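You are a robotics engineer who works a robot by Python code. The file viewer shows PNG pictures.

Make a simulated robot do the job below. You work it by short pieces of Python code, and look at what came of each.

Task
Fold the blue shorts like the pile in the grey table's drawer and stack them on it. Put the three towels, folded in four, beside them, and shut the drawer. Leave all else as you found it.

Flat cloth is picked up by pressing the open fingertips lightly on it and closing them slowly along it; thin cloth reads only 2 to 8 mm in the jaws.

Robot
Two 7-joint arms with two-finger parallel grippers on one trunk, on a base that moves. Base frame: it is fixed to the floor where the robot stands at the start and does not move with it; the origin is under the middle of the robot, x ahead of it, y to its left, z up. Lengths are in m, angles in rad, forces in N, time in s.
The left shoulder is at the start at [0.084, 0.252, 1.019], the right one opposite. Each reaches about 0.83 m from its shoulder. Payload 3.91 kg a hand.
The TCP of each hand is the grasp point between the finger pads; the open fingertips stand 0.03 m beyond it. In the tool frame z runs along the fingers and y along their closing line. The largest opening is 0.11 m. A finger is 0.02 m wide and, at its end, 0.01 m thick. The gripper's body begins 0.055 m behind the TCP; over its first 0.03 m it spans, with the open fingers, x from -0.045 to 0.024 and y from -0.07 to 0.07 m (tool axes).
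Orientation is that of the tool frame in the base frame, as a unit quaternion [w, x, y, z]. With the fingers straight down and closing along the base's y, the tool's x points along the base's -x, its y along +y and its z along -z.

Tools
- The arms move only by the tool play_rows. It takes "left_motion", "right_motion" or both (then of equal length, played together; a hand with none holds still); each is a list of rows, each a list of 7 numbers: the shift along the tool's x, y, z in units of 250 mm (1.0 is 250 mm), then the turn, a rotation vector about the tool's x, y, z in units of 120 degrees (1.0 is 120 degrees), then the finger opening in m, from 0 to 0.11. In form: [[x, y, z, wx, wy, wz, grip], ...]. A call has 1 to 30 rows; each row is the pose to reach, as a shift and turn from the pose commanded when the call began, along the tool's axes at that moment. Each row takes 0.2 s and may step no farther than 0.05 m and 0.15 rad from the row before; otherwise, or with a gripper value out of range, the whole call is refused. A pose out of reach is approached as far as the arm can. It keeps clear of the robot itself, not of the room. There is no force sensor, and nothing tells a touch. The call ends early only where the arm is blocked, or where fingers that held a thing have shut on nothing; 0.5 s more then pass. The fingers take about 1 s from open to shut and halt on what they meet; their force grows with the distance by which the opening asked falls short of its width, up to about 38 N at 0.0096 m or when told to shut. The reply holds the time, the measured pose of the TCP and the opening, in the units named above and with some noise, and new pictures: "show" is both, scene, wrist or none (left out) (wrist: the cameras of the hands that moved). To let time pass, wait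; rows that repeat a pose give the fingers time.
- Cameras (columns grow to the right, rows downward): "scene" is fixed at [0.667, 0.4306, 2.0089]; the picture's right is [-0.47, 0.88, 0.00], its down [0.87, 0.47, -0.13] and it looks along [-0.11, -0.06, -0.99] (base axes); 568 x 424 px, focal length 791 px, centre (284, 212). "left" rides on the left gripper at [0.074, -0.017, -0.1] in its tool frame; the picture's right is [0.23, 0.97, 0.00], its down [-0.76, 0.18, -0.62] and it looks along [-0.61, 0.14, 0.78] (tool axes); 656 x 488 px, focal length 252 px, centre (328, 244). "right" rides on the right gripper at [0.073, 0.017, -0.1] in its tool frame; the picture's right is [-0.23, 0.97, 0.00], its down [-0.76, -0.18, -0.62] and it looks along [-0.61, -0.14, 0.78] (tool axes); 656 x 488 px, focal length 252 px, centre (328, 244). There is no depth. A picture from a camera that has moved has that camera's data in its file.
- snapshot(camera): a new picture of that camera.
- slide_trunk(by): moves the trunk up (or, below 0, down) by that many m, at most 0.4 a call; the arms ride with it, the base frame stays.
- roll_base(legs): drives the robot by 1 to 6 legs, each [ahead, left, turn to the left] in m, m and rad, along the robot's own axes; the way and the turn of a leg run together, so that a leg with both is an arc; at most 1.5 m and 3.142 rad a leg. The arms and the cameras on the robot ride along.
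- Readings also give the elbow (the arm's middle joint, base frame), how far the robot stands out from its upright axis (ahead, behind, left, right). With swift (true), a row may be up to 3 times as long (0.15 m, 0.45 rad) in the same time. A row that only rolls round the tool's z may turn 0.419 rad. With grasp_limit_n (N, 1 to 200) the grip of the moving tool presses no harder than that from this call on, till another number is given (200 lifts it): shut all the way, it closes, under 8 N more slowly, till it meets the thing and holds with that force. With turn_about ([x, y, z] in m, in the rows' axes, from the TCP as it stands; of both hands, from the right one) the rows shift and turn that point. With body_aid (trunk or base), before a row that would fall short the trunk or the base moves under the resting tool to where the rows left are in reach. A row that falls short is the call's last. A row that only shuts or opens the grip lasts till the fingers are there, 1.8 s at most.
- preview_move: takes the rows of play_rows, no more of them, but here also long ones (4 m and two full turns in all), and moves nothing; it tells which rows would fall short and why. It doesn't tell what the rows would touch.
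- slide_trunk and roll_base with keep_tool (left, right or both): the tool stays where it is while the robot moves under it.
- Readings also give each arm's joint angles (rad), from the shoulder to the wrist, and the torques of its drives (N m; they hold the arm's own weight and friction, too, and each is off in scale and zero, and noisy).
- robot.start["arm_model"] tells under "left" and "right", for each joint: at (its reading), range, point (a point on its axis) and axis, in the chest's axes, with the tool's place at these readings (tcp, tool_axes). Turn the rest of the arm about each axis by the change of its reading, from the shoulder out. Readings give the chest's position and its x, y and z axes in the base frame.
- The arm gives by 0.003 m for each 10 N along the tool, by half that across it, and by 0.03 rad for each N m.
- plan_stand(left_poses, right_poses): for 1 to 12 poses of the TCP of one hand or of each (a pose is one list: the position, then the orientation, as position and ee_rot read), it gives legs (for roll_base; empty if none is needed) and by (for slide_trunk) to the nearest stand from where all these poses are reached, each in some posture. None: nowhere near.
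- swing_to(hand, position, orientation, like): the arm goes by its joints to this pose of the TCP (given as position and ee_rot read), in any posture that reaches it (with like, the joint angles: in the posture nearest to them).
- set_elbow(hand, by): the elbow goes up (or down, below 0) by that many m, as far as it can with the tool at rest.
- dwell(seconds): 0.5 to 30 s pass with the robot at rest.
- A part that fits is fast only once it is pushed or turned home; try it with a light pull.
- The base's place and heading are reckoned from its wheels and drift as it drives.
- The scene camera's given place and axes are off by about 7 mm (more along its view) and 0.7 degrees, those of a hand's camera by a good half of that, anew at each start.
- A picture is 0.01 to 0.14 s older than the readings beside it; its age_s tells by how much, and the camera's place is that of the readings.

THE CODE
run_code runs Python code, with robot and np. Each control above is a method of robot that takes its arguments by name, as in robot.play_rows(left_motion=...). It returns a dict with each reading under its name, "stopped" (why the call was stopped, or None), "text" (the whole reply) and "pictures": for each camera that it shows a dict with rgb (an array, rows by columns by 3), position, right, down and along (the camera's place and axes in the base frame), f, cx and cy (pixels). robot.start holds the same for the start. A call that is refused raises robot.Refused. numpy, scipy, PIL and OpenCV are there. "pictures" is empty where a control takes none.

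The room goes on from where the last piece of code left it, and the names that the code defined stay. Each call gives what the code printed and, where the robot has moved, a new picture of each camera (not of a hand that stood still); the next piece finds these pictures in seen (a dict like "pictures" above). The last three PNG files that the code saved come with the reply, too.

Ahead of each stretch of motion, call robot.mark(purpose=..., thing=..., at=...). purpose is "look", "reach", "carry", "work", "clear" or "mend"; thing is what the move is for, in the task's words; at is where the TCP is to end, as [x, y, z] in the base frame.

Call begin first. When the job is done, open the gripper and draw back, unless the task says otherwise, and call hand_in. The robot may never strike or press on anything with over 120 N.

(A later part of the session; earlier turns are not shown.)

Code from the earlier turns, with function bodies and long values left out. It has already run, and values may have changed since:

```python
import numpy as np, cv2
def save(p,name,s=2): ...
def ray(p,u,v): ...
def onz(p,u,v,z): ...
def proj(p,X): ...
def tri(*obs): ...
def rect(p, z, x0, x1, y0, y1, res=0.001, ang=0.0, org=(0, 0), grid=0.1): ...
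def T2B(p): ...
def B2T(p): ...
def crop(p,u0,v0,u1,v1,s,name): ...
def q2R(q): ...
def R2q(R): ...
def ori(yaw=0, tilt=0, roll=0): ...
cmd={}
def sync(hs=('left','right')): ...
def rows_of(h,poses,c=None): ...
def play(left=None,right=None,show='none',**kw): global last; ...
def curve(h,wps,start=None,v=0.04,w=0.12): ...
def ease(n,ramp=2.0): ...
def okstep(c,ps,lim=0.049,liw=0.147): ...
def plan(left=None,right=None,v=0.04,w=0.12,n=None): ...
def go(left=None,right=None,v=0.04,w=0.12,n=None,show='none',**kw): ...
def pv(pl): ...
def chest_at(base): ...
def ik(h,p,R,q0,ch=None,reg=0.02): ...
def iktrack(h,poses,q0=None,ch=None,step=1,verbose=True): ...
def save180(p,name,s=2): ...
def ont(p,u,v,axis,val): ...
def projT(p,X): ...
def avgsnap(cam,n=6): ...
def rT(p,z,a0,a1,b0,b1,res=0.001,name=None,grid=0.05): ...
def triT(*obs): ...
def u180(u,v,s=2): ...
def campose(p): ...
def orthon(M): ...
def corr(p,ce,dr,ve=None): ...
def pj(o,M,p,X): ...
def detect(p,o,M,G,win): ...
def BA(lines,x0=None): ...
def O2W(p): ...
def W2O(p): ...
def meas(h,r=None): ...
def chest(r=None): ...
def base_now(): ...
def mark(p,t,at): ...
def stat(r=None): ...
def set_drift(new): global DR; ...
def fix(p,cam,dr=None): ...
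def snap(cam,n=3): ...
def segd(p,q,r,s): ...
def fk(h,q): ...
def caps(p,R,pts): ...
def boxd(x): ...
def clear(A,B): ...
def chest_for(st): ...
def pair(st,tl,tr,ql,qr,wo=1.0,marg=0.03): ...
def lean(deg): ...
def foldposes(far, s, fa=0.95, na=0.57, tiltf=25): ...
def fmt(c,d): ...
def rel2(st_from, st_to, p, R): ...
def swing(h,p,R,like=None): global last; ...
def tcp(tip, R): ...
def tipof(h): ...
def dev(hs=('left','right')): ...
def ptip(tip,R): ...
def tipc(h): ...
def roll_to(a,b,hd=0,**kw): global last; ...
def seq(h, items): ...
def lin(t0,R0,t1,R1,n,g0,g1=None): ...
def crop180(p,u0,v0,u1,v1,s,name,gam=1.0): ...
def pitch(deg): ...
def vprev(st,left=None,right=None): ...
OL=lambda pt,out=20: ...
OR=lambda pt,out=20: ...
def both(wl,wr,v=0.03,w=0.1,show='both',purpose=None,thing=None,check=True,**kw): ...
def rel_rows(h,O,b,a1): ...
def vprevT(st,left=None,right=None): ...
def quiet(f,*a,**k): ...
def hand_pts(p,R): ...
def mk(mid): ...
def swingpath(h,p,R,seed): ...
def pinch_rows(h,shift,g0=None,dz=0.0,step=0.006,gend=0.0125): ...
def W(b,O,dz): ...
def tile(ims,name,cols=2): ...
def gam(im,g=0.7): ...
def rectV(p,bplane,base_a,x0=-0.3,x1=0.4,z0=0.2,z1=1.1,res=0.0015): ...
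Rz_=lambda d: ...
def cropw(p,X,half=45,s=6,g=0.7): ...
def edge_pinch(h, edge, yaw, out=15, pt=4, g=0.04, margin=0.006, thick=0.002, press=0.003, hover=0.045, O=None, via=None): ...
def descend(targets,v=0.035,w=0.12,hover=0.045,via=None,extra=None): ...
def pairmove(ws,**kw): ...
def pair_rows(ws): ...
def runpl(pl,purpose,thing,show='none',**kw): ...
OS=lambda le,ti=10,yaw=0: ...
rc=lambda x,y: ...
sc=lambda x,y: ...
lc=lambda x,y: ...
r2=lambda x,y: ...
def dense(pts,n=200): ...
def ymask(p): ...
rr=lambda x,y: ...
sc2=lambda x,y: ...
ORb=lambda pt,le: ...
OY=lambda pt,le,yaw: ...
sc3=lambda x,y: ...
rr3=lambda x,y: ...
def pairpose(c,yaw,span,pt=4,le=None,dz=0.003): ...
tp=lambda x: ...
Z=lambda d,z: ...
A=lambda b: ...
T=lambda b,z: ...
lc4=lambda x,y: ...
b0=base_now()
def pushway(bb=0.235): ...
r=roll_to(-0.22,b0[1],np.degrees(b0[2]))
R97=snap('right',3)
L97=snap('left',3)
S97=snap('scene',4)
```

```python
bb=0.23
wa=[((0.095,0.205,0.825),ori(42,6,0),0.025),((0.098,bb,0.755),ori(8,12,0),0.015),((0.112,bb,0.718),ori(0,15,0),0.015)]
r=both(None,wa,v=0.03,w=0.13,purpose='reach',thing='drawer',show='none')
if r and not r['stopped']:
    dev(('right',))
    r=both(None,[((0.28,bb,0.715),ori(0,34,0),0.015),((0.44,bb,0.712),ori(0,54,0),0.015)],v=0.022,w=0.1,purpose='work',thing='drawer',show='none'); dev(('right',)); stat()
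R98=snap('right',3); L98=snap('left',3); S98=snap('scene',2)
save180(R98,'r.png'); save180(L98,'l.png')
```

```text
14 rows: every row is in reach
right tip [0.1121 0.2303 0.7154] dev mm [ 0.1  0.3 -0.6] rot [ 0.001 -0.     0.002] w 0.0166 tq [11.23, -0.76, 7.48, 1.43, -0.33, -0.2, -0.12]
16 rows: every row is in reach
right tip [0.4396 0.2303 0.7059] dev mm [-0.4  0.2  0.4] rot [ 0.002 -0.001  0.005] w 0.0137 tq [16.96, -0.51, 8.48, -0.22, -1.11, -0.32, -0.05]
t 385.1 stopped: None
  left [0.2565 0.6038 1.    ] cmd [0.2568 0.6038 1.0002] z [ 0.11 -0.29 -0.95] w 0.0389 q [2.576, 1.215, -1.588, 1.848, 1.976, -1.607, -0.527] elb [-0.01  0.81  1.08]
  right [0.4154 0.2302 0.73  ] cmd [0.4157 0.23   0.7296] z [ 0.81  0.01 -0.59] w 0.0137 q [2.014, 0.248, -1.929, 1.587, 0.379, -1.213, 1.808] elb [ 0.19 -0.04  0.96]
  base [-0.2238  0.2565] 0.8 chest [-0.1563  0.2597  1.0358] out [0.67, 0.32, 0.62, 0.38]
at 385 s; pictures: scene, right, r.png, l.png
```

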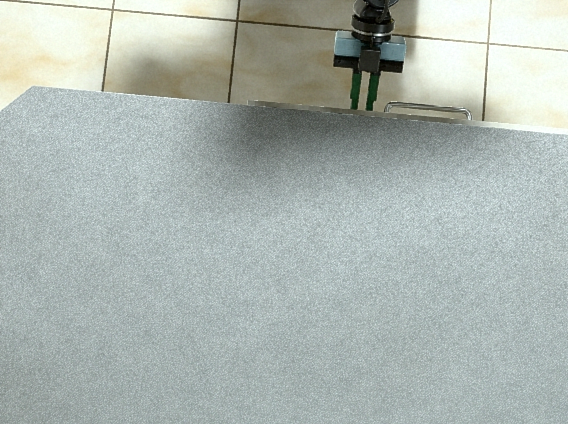

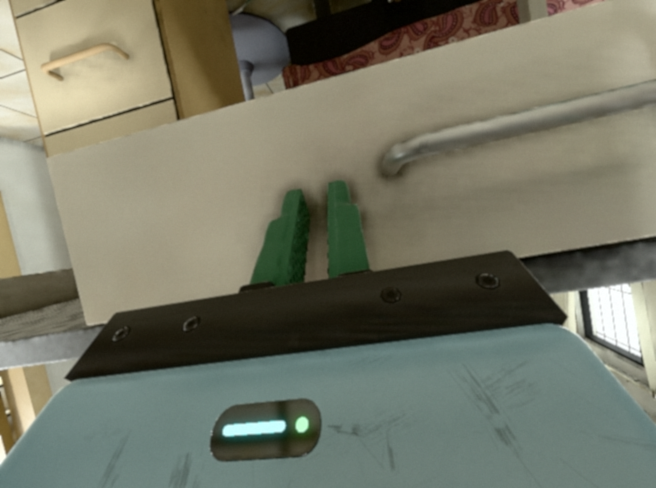

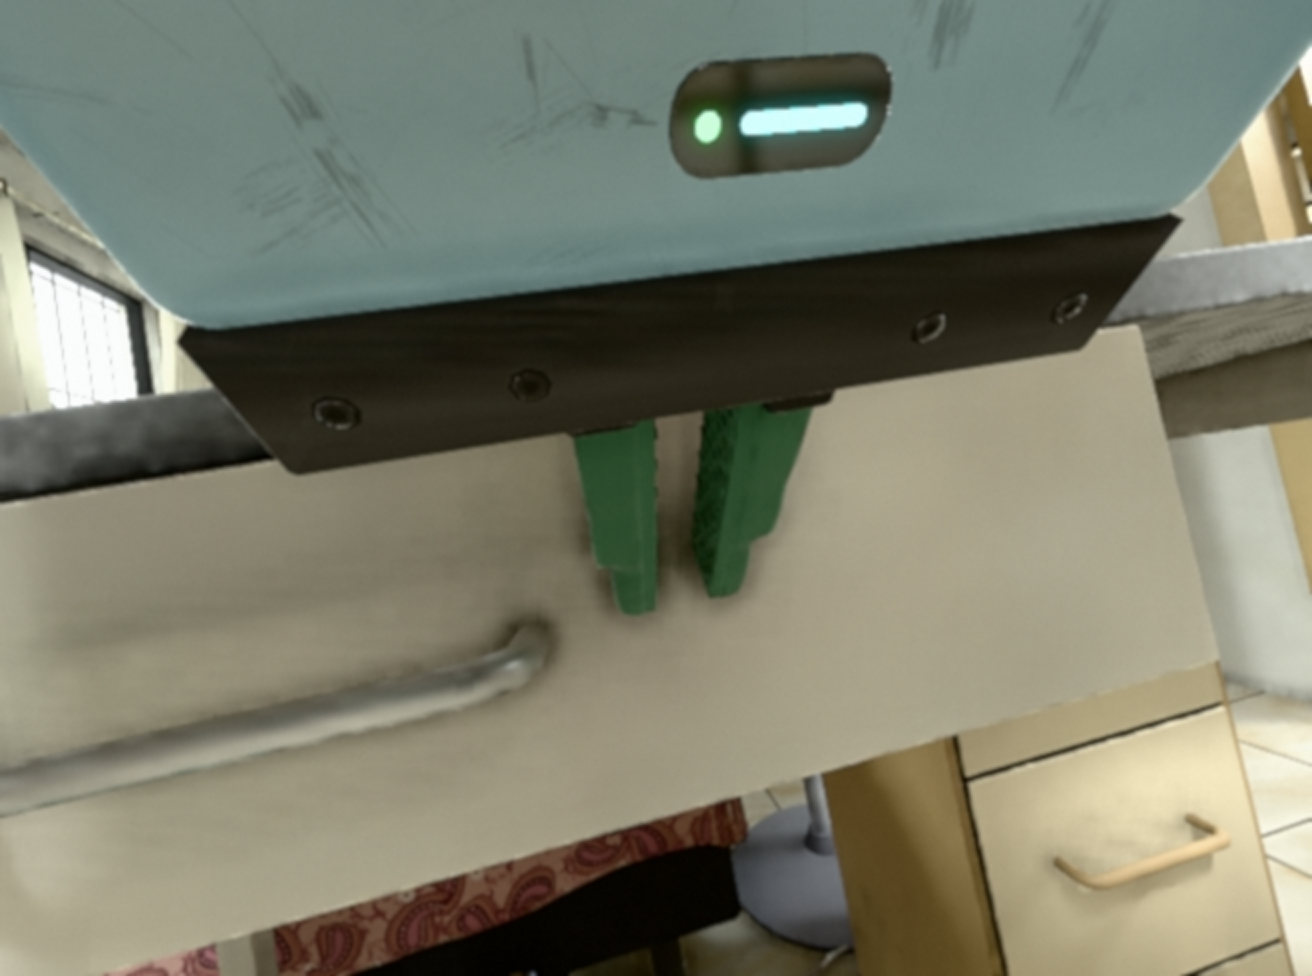

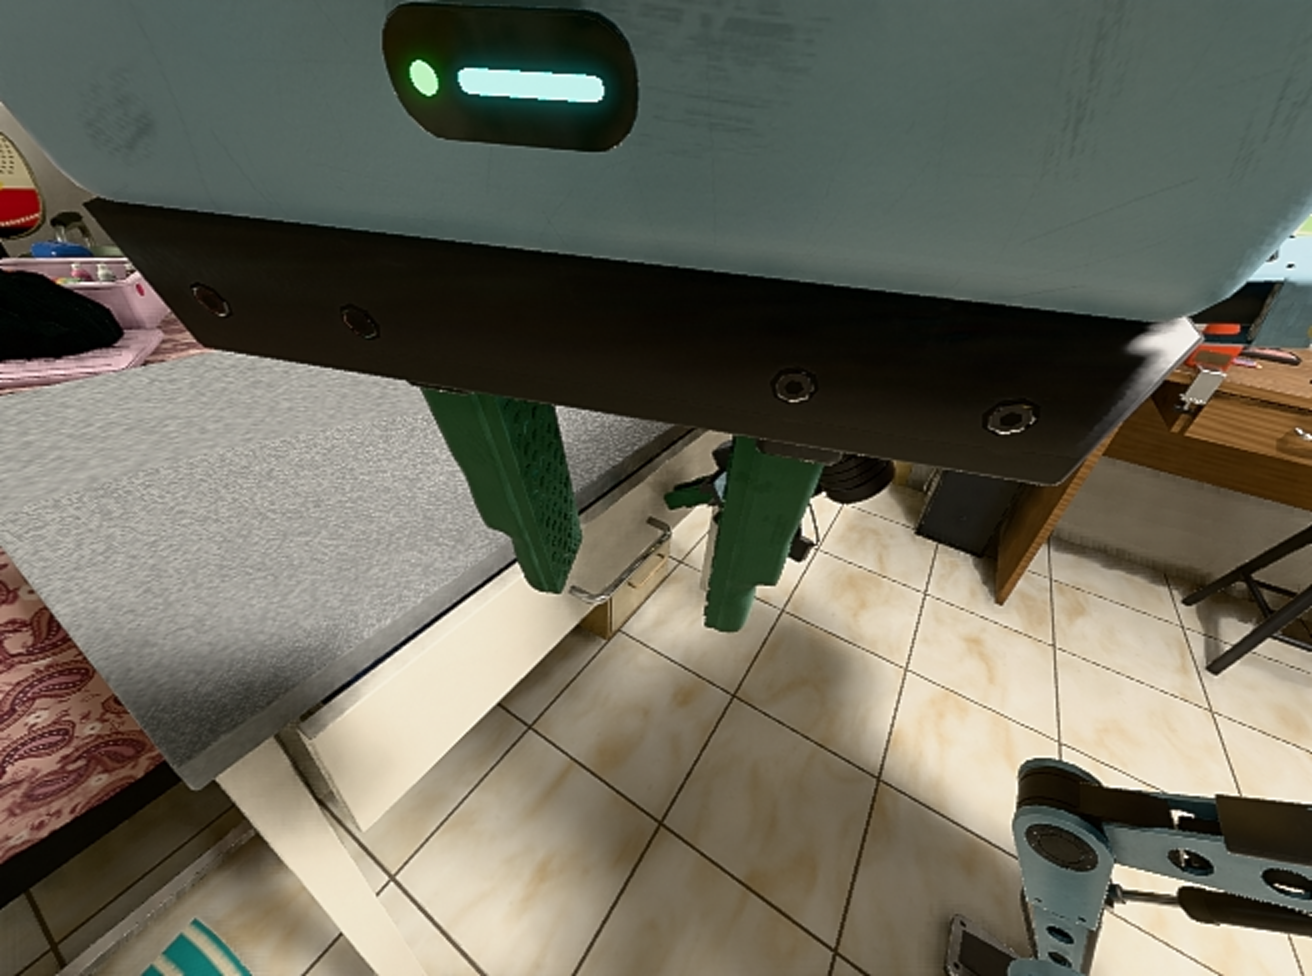

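```python
S0=fix(robot.start['pictures']['scene'],'scene')
a_=rT(S0,0.712,0.38,0.46,0.22,0.46,0.00025,grid=0.02); b_=rT(S98,0.712,0.38,0.46,0.22,0.46,0.00025,grid=0.02)
tile([a_,b_],'s.png',cols=1)
```

```text
at 385 s; pictures: s.png
```

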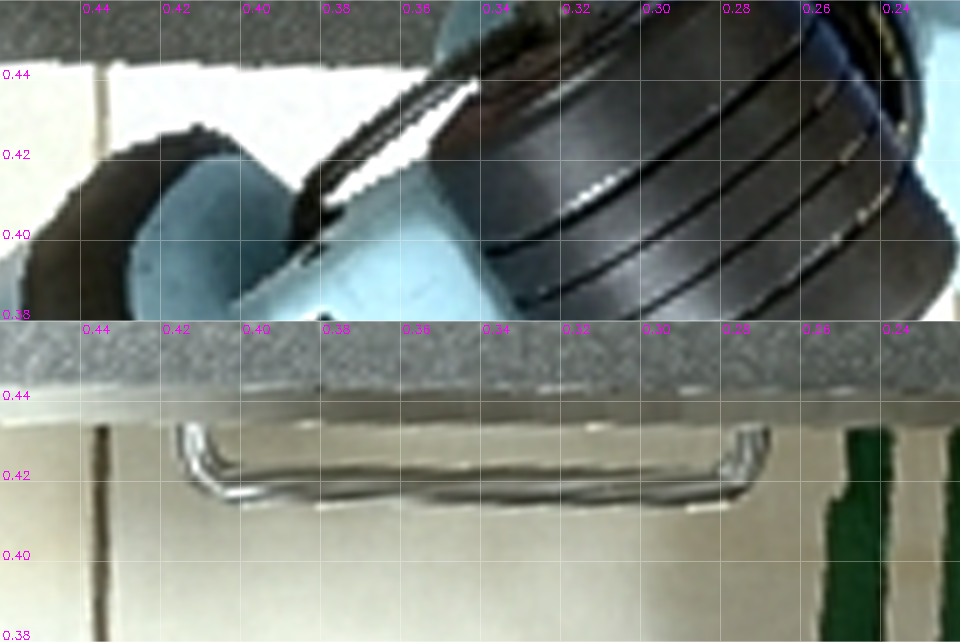

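```python
ims=[]
for k in ('S7','S9','S10','S11','S12','S13','S14','S15'):
    v=globals()[k]; v=v if 'raw' in v else fix(v,'scene'); ims.append(rT(v,0.712,0.39,0.46,0.24,0.46,0.0004,grid=0.02))
tile(ims,'s.png',cols=2)
```

```text
at 385 s; pictures: s.png
```

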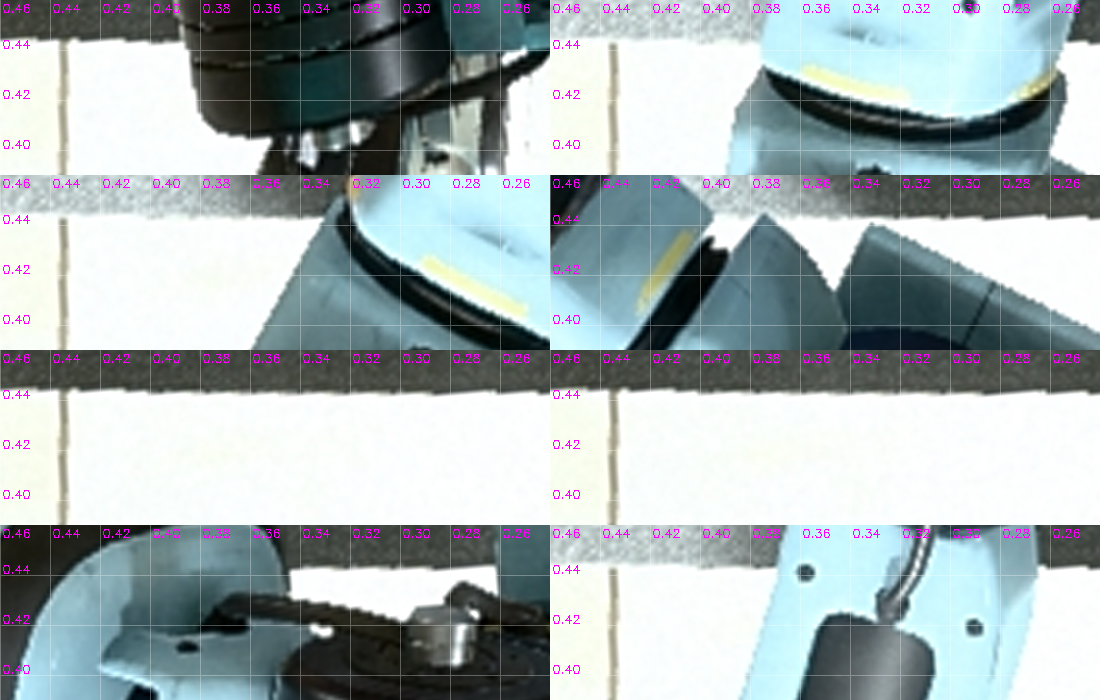

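```python
Op=ori(0,55,0)
mark('work','drawer',ptip((0.47,bb,0.712),Op))
r=play(right=seq('right',[((x,bb,0.712),Op,0.015) for x in (0.449,0.458,0.465,0.470)])); dev(('right',))
x=0.470
while (cmd['right'][0]-meas('right')[0])[0]<0.003 and x<0.486 and not r['stopped']:
    x+=0.004; r=play(right=seq('right',[((x,bb,0.712),Op,0.015)])); dev(('right',))
print(x)
S99=snap('scene',3); R99=snap('right',2); L99=snap('left',2)
rT(S99,0.712,0.38,0.46,0.22,0.46,0.00025,'s.png',grid=0.02); save180(R99,'r.png'); save180(L99,'l.png')
```

```text
right tip [0.4668 0.2309 0.7057] dev mm [-3.1  0.7  0.3] rot [0.003 0.003 0.006] w 0.0137 tq [19.27, 1.24, 9.47, -2.44, -1.54, -0.16, -0.07]
0.47
at 386 s; pictures: scene, right, s.png, r.png, l.png
```

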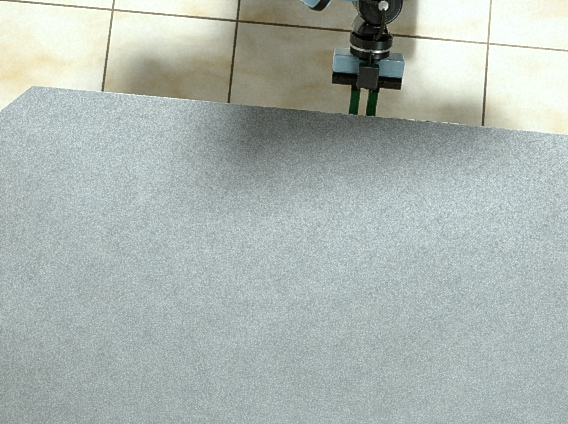

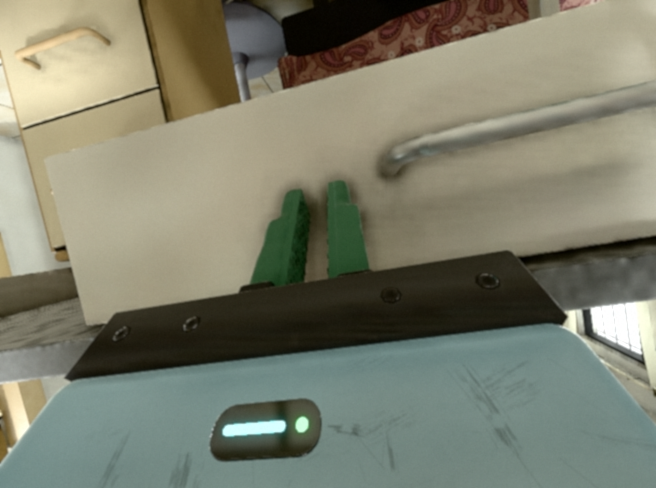

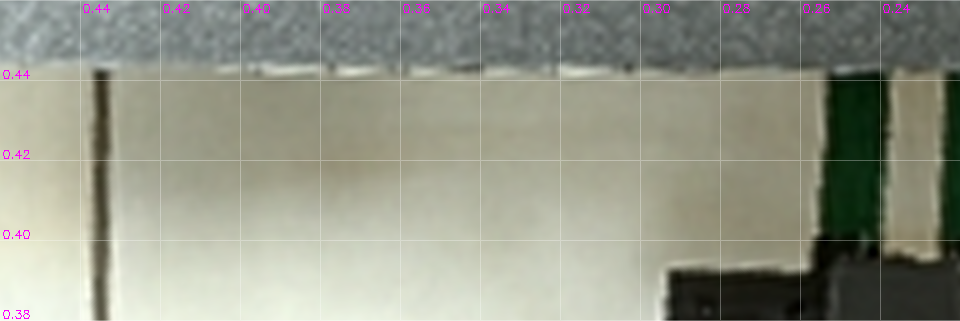

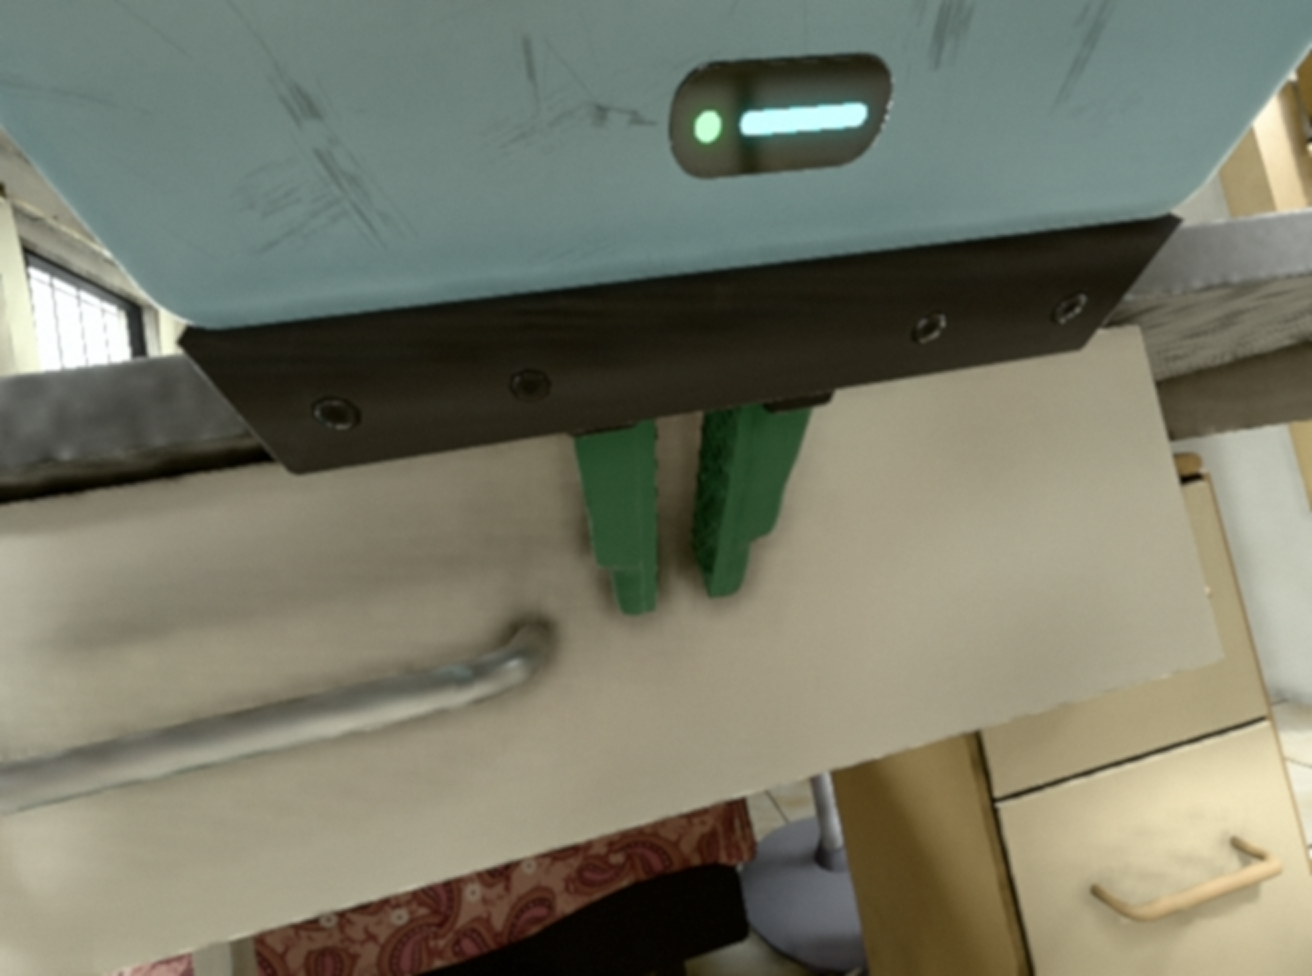

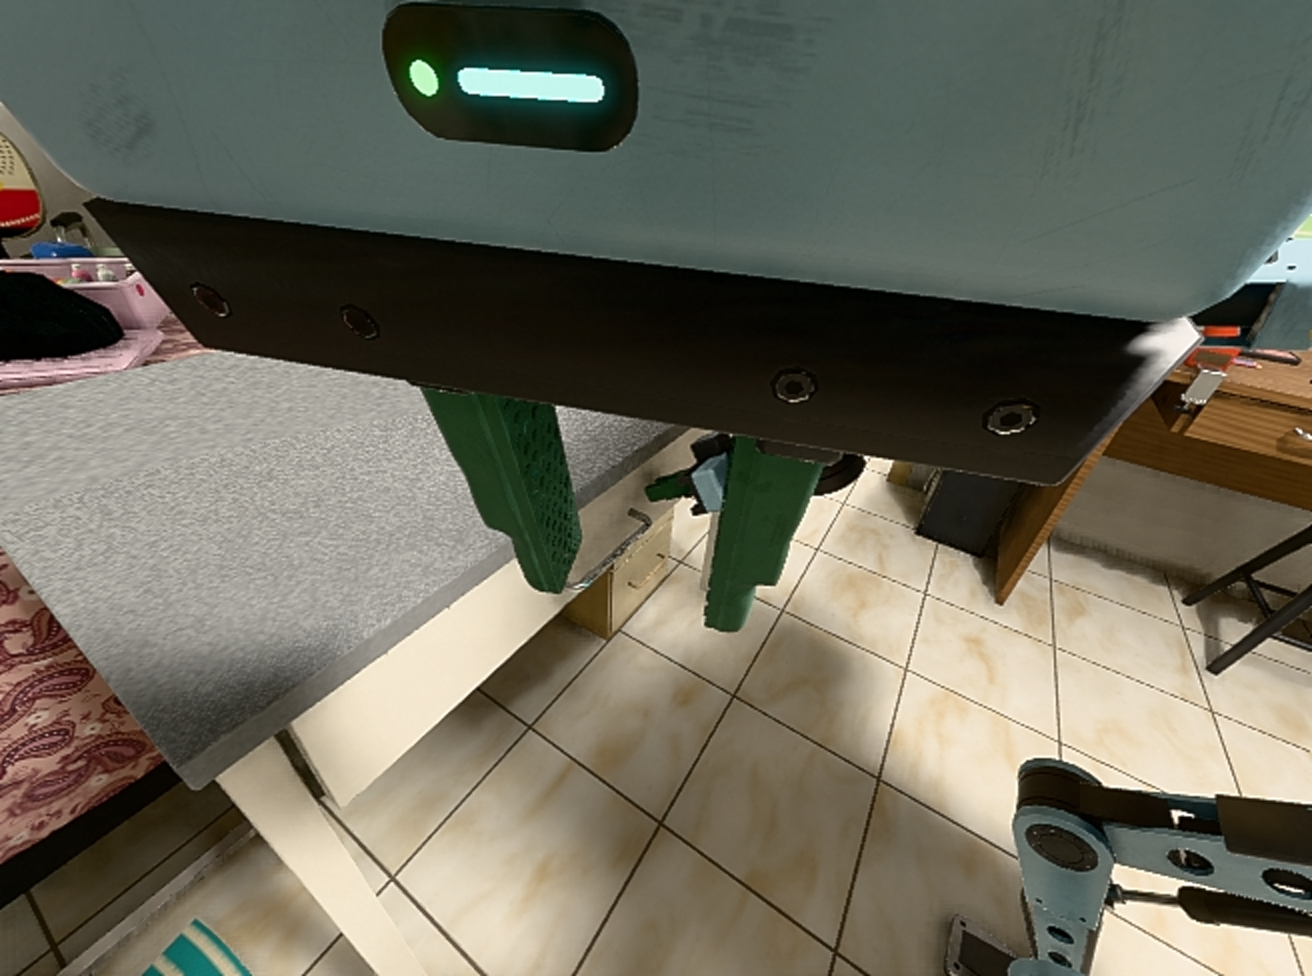

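```python
r=both(None,[((0.40,0.222,0.725),ori(0,52,0),0.03),((0.28,0.14,0.84),ori(0,35,0),0.07)],v=0.035,w=0.1,purpose='clear',thing='drawer',show='none'); stat()
S100=snap('scene',3); R100=snap('right',2); L100=snap('left',2)
rT(S100,0.712,0.38,0.46,0.22,0.46,0.00025,'s.png',grid=0.02); save180(R100,'r.png'); save180(L100,'l.png')
```

```text
9 rows: every row is in reach
t 389.2 stopped: None
  left [0.2568 0.6039 0.9999] cmd [0.2568 0.6038 1.0002] z [ 0.11 -0.29 -0.95] w 0.0389 q [2.578, 1.215, -1.588, 1.848, 1.976, -1.607, -0.527] elb [-0.01  0.81  1.08]
  right [0.2635 0.14   0.8643] cmd [0.2628 0.14   0.8646] z [ 0.57  0.   -0.82] w 0.0707 q [2.297, 0.648, -1.714, 2.286, 0.991, -1.513, 1.691] elb [ 0.15 -0.17  1.06]
  base [-0.2238  0.2565] 0.8 chest [-0.1558  0.2598  1.0352] out [0.54, 0.32, 0.62, 0.5]
at 389 s; pictures: scene, right, s.png, r.png, l.png
```

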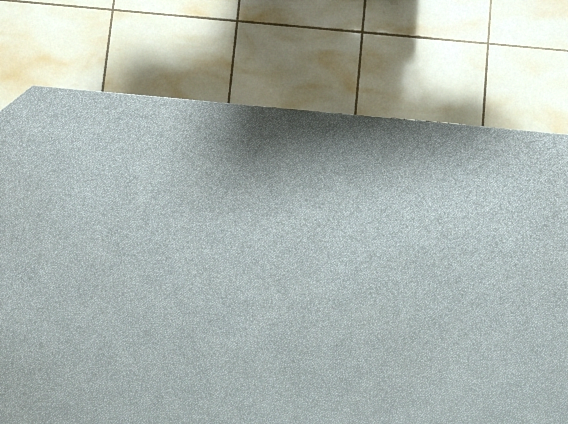

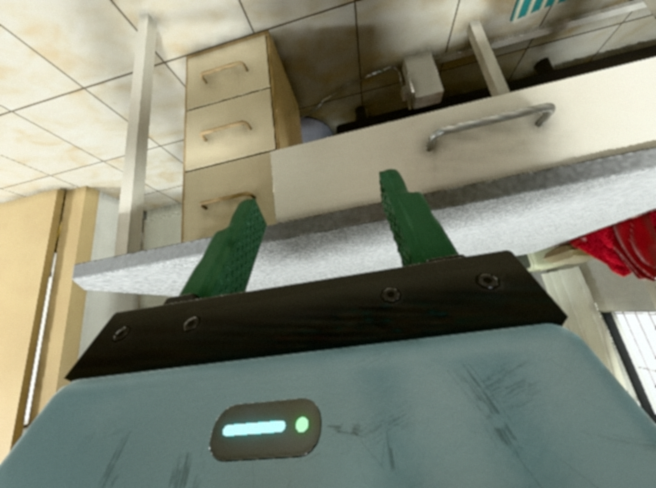

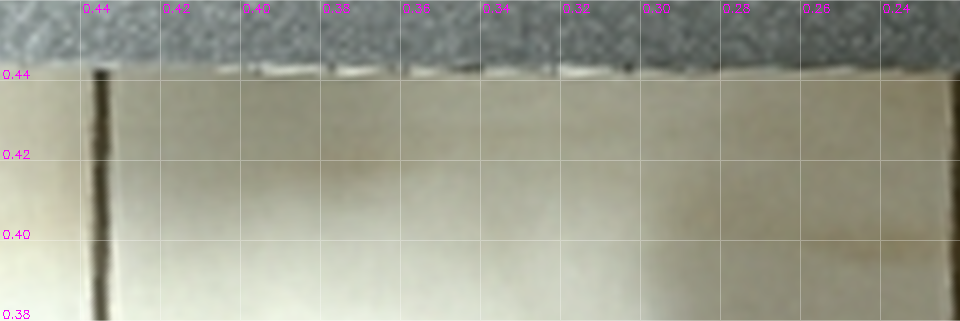

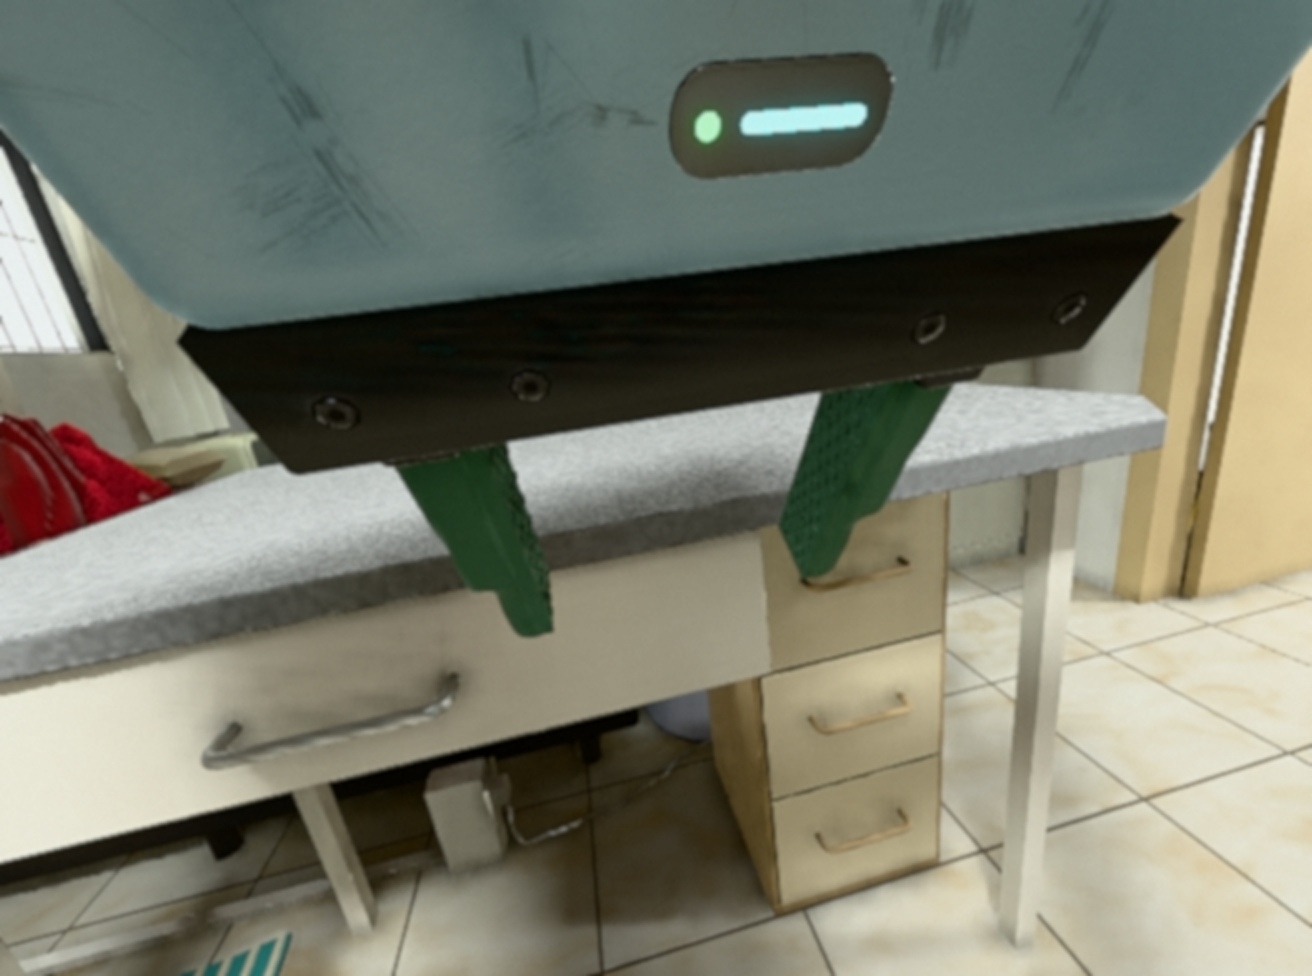

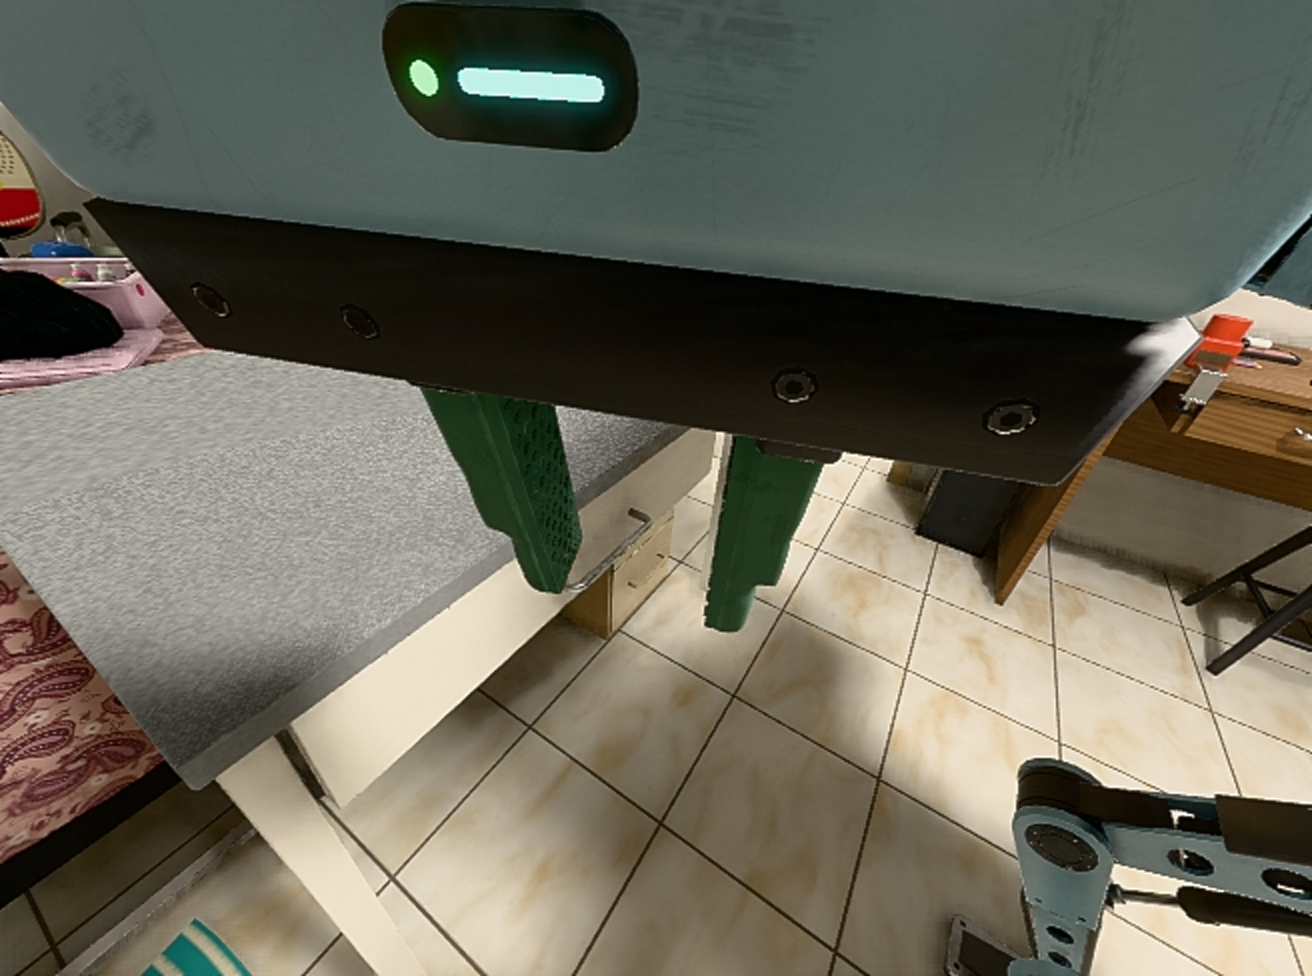

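Request:
hand_in()

```text
Handed in.
```

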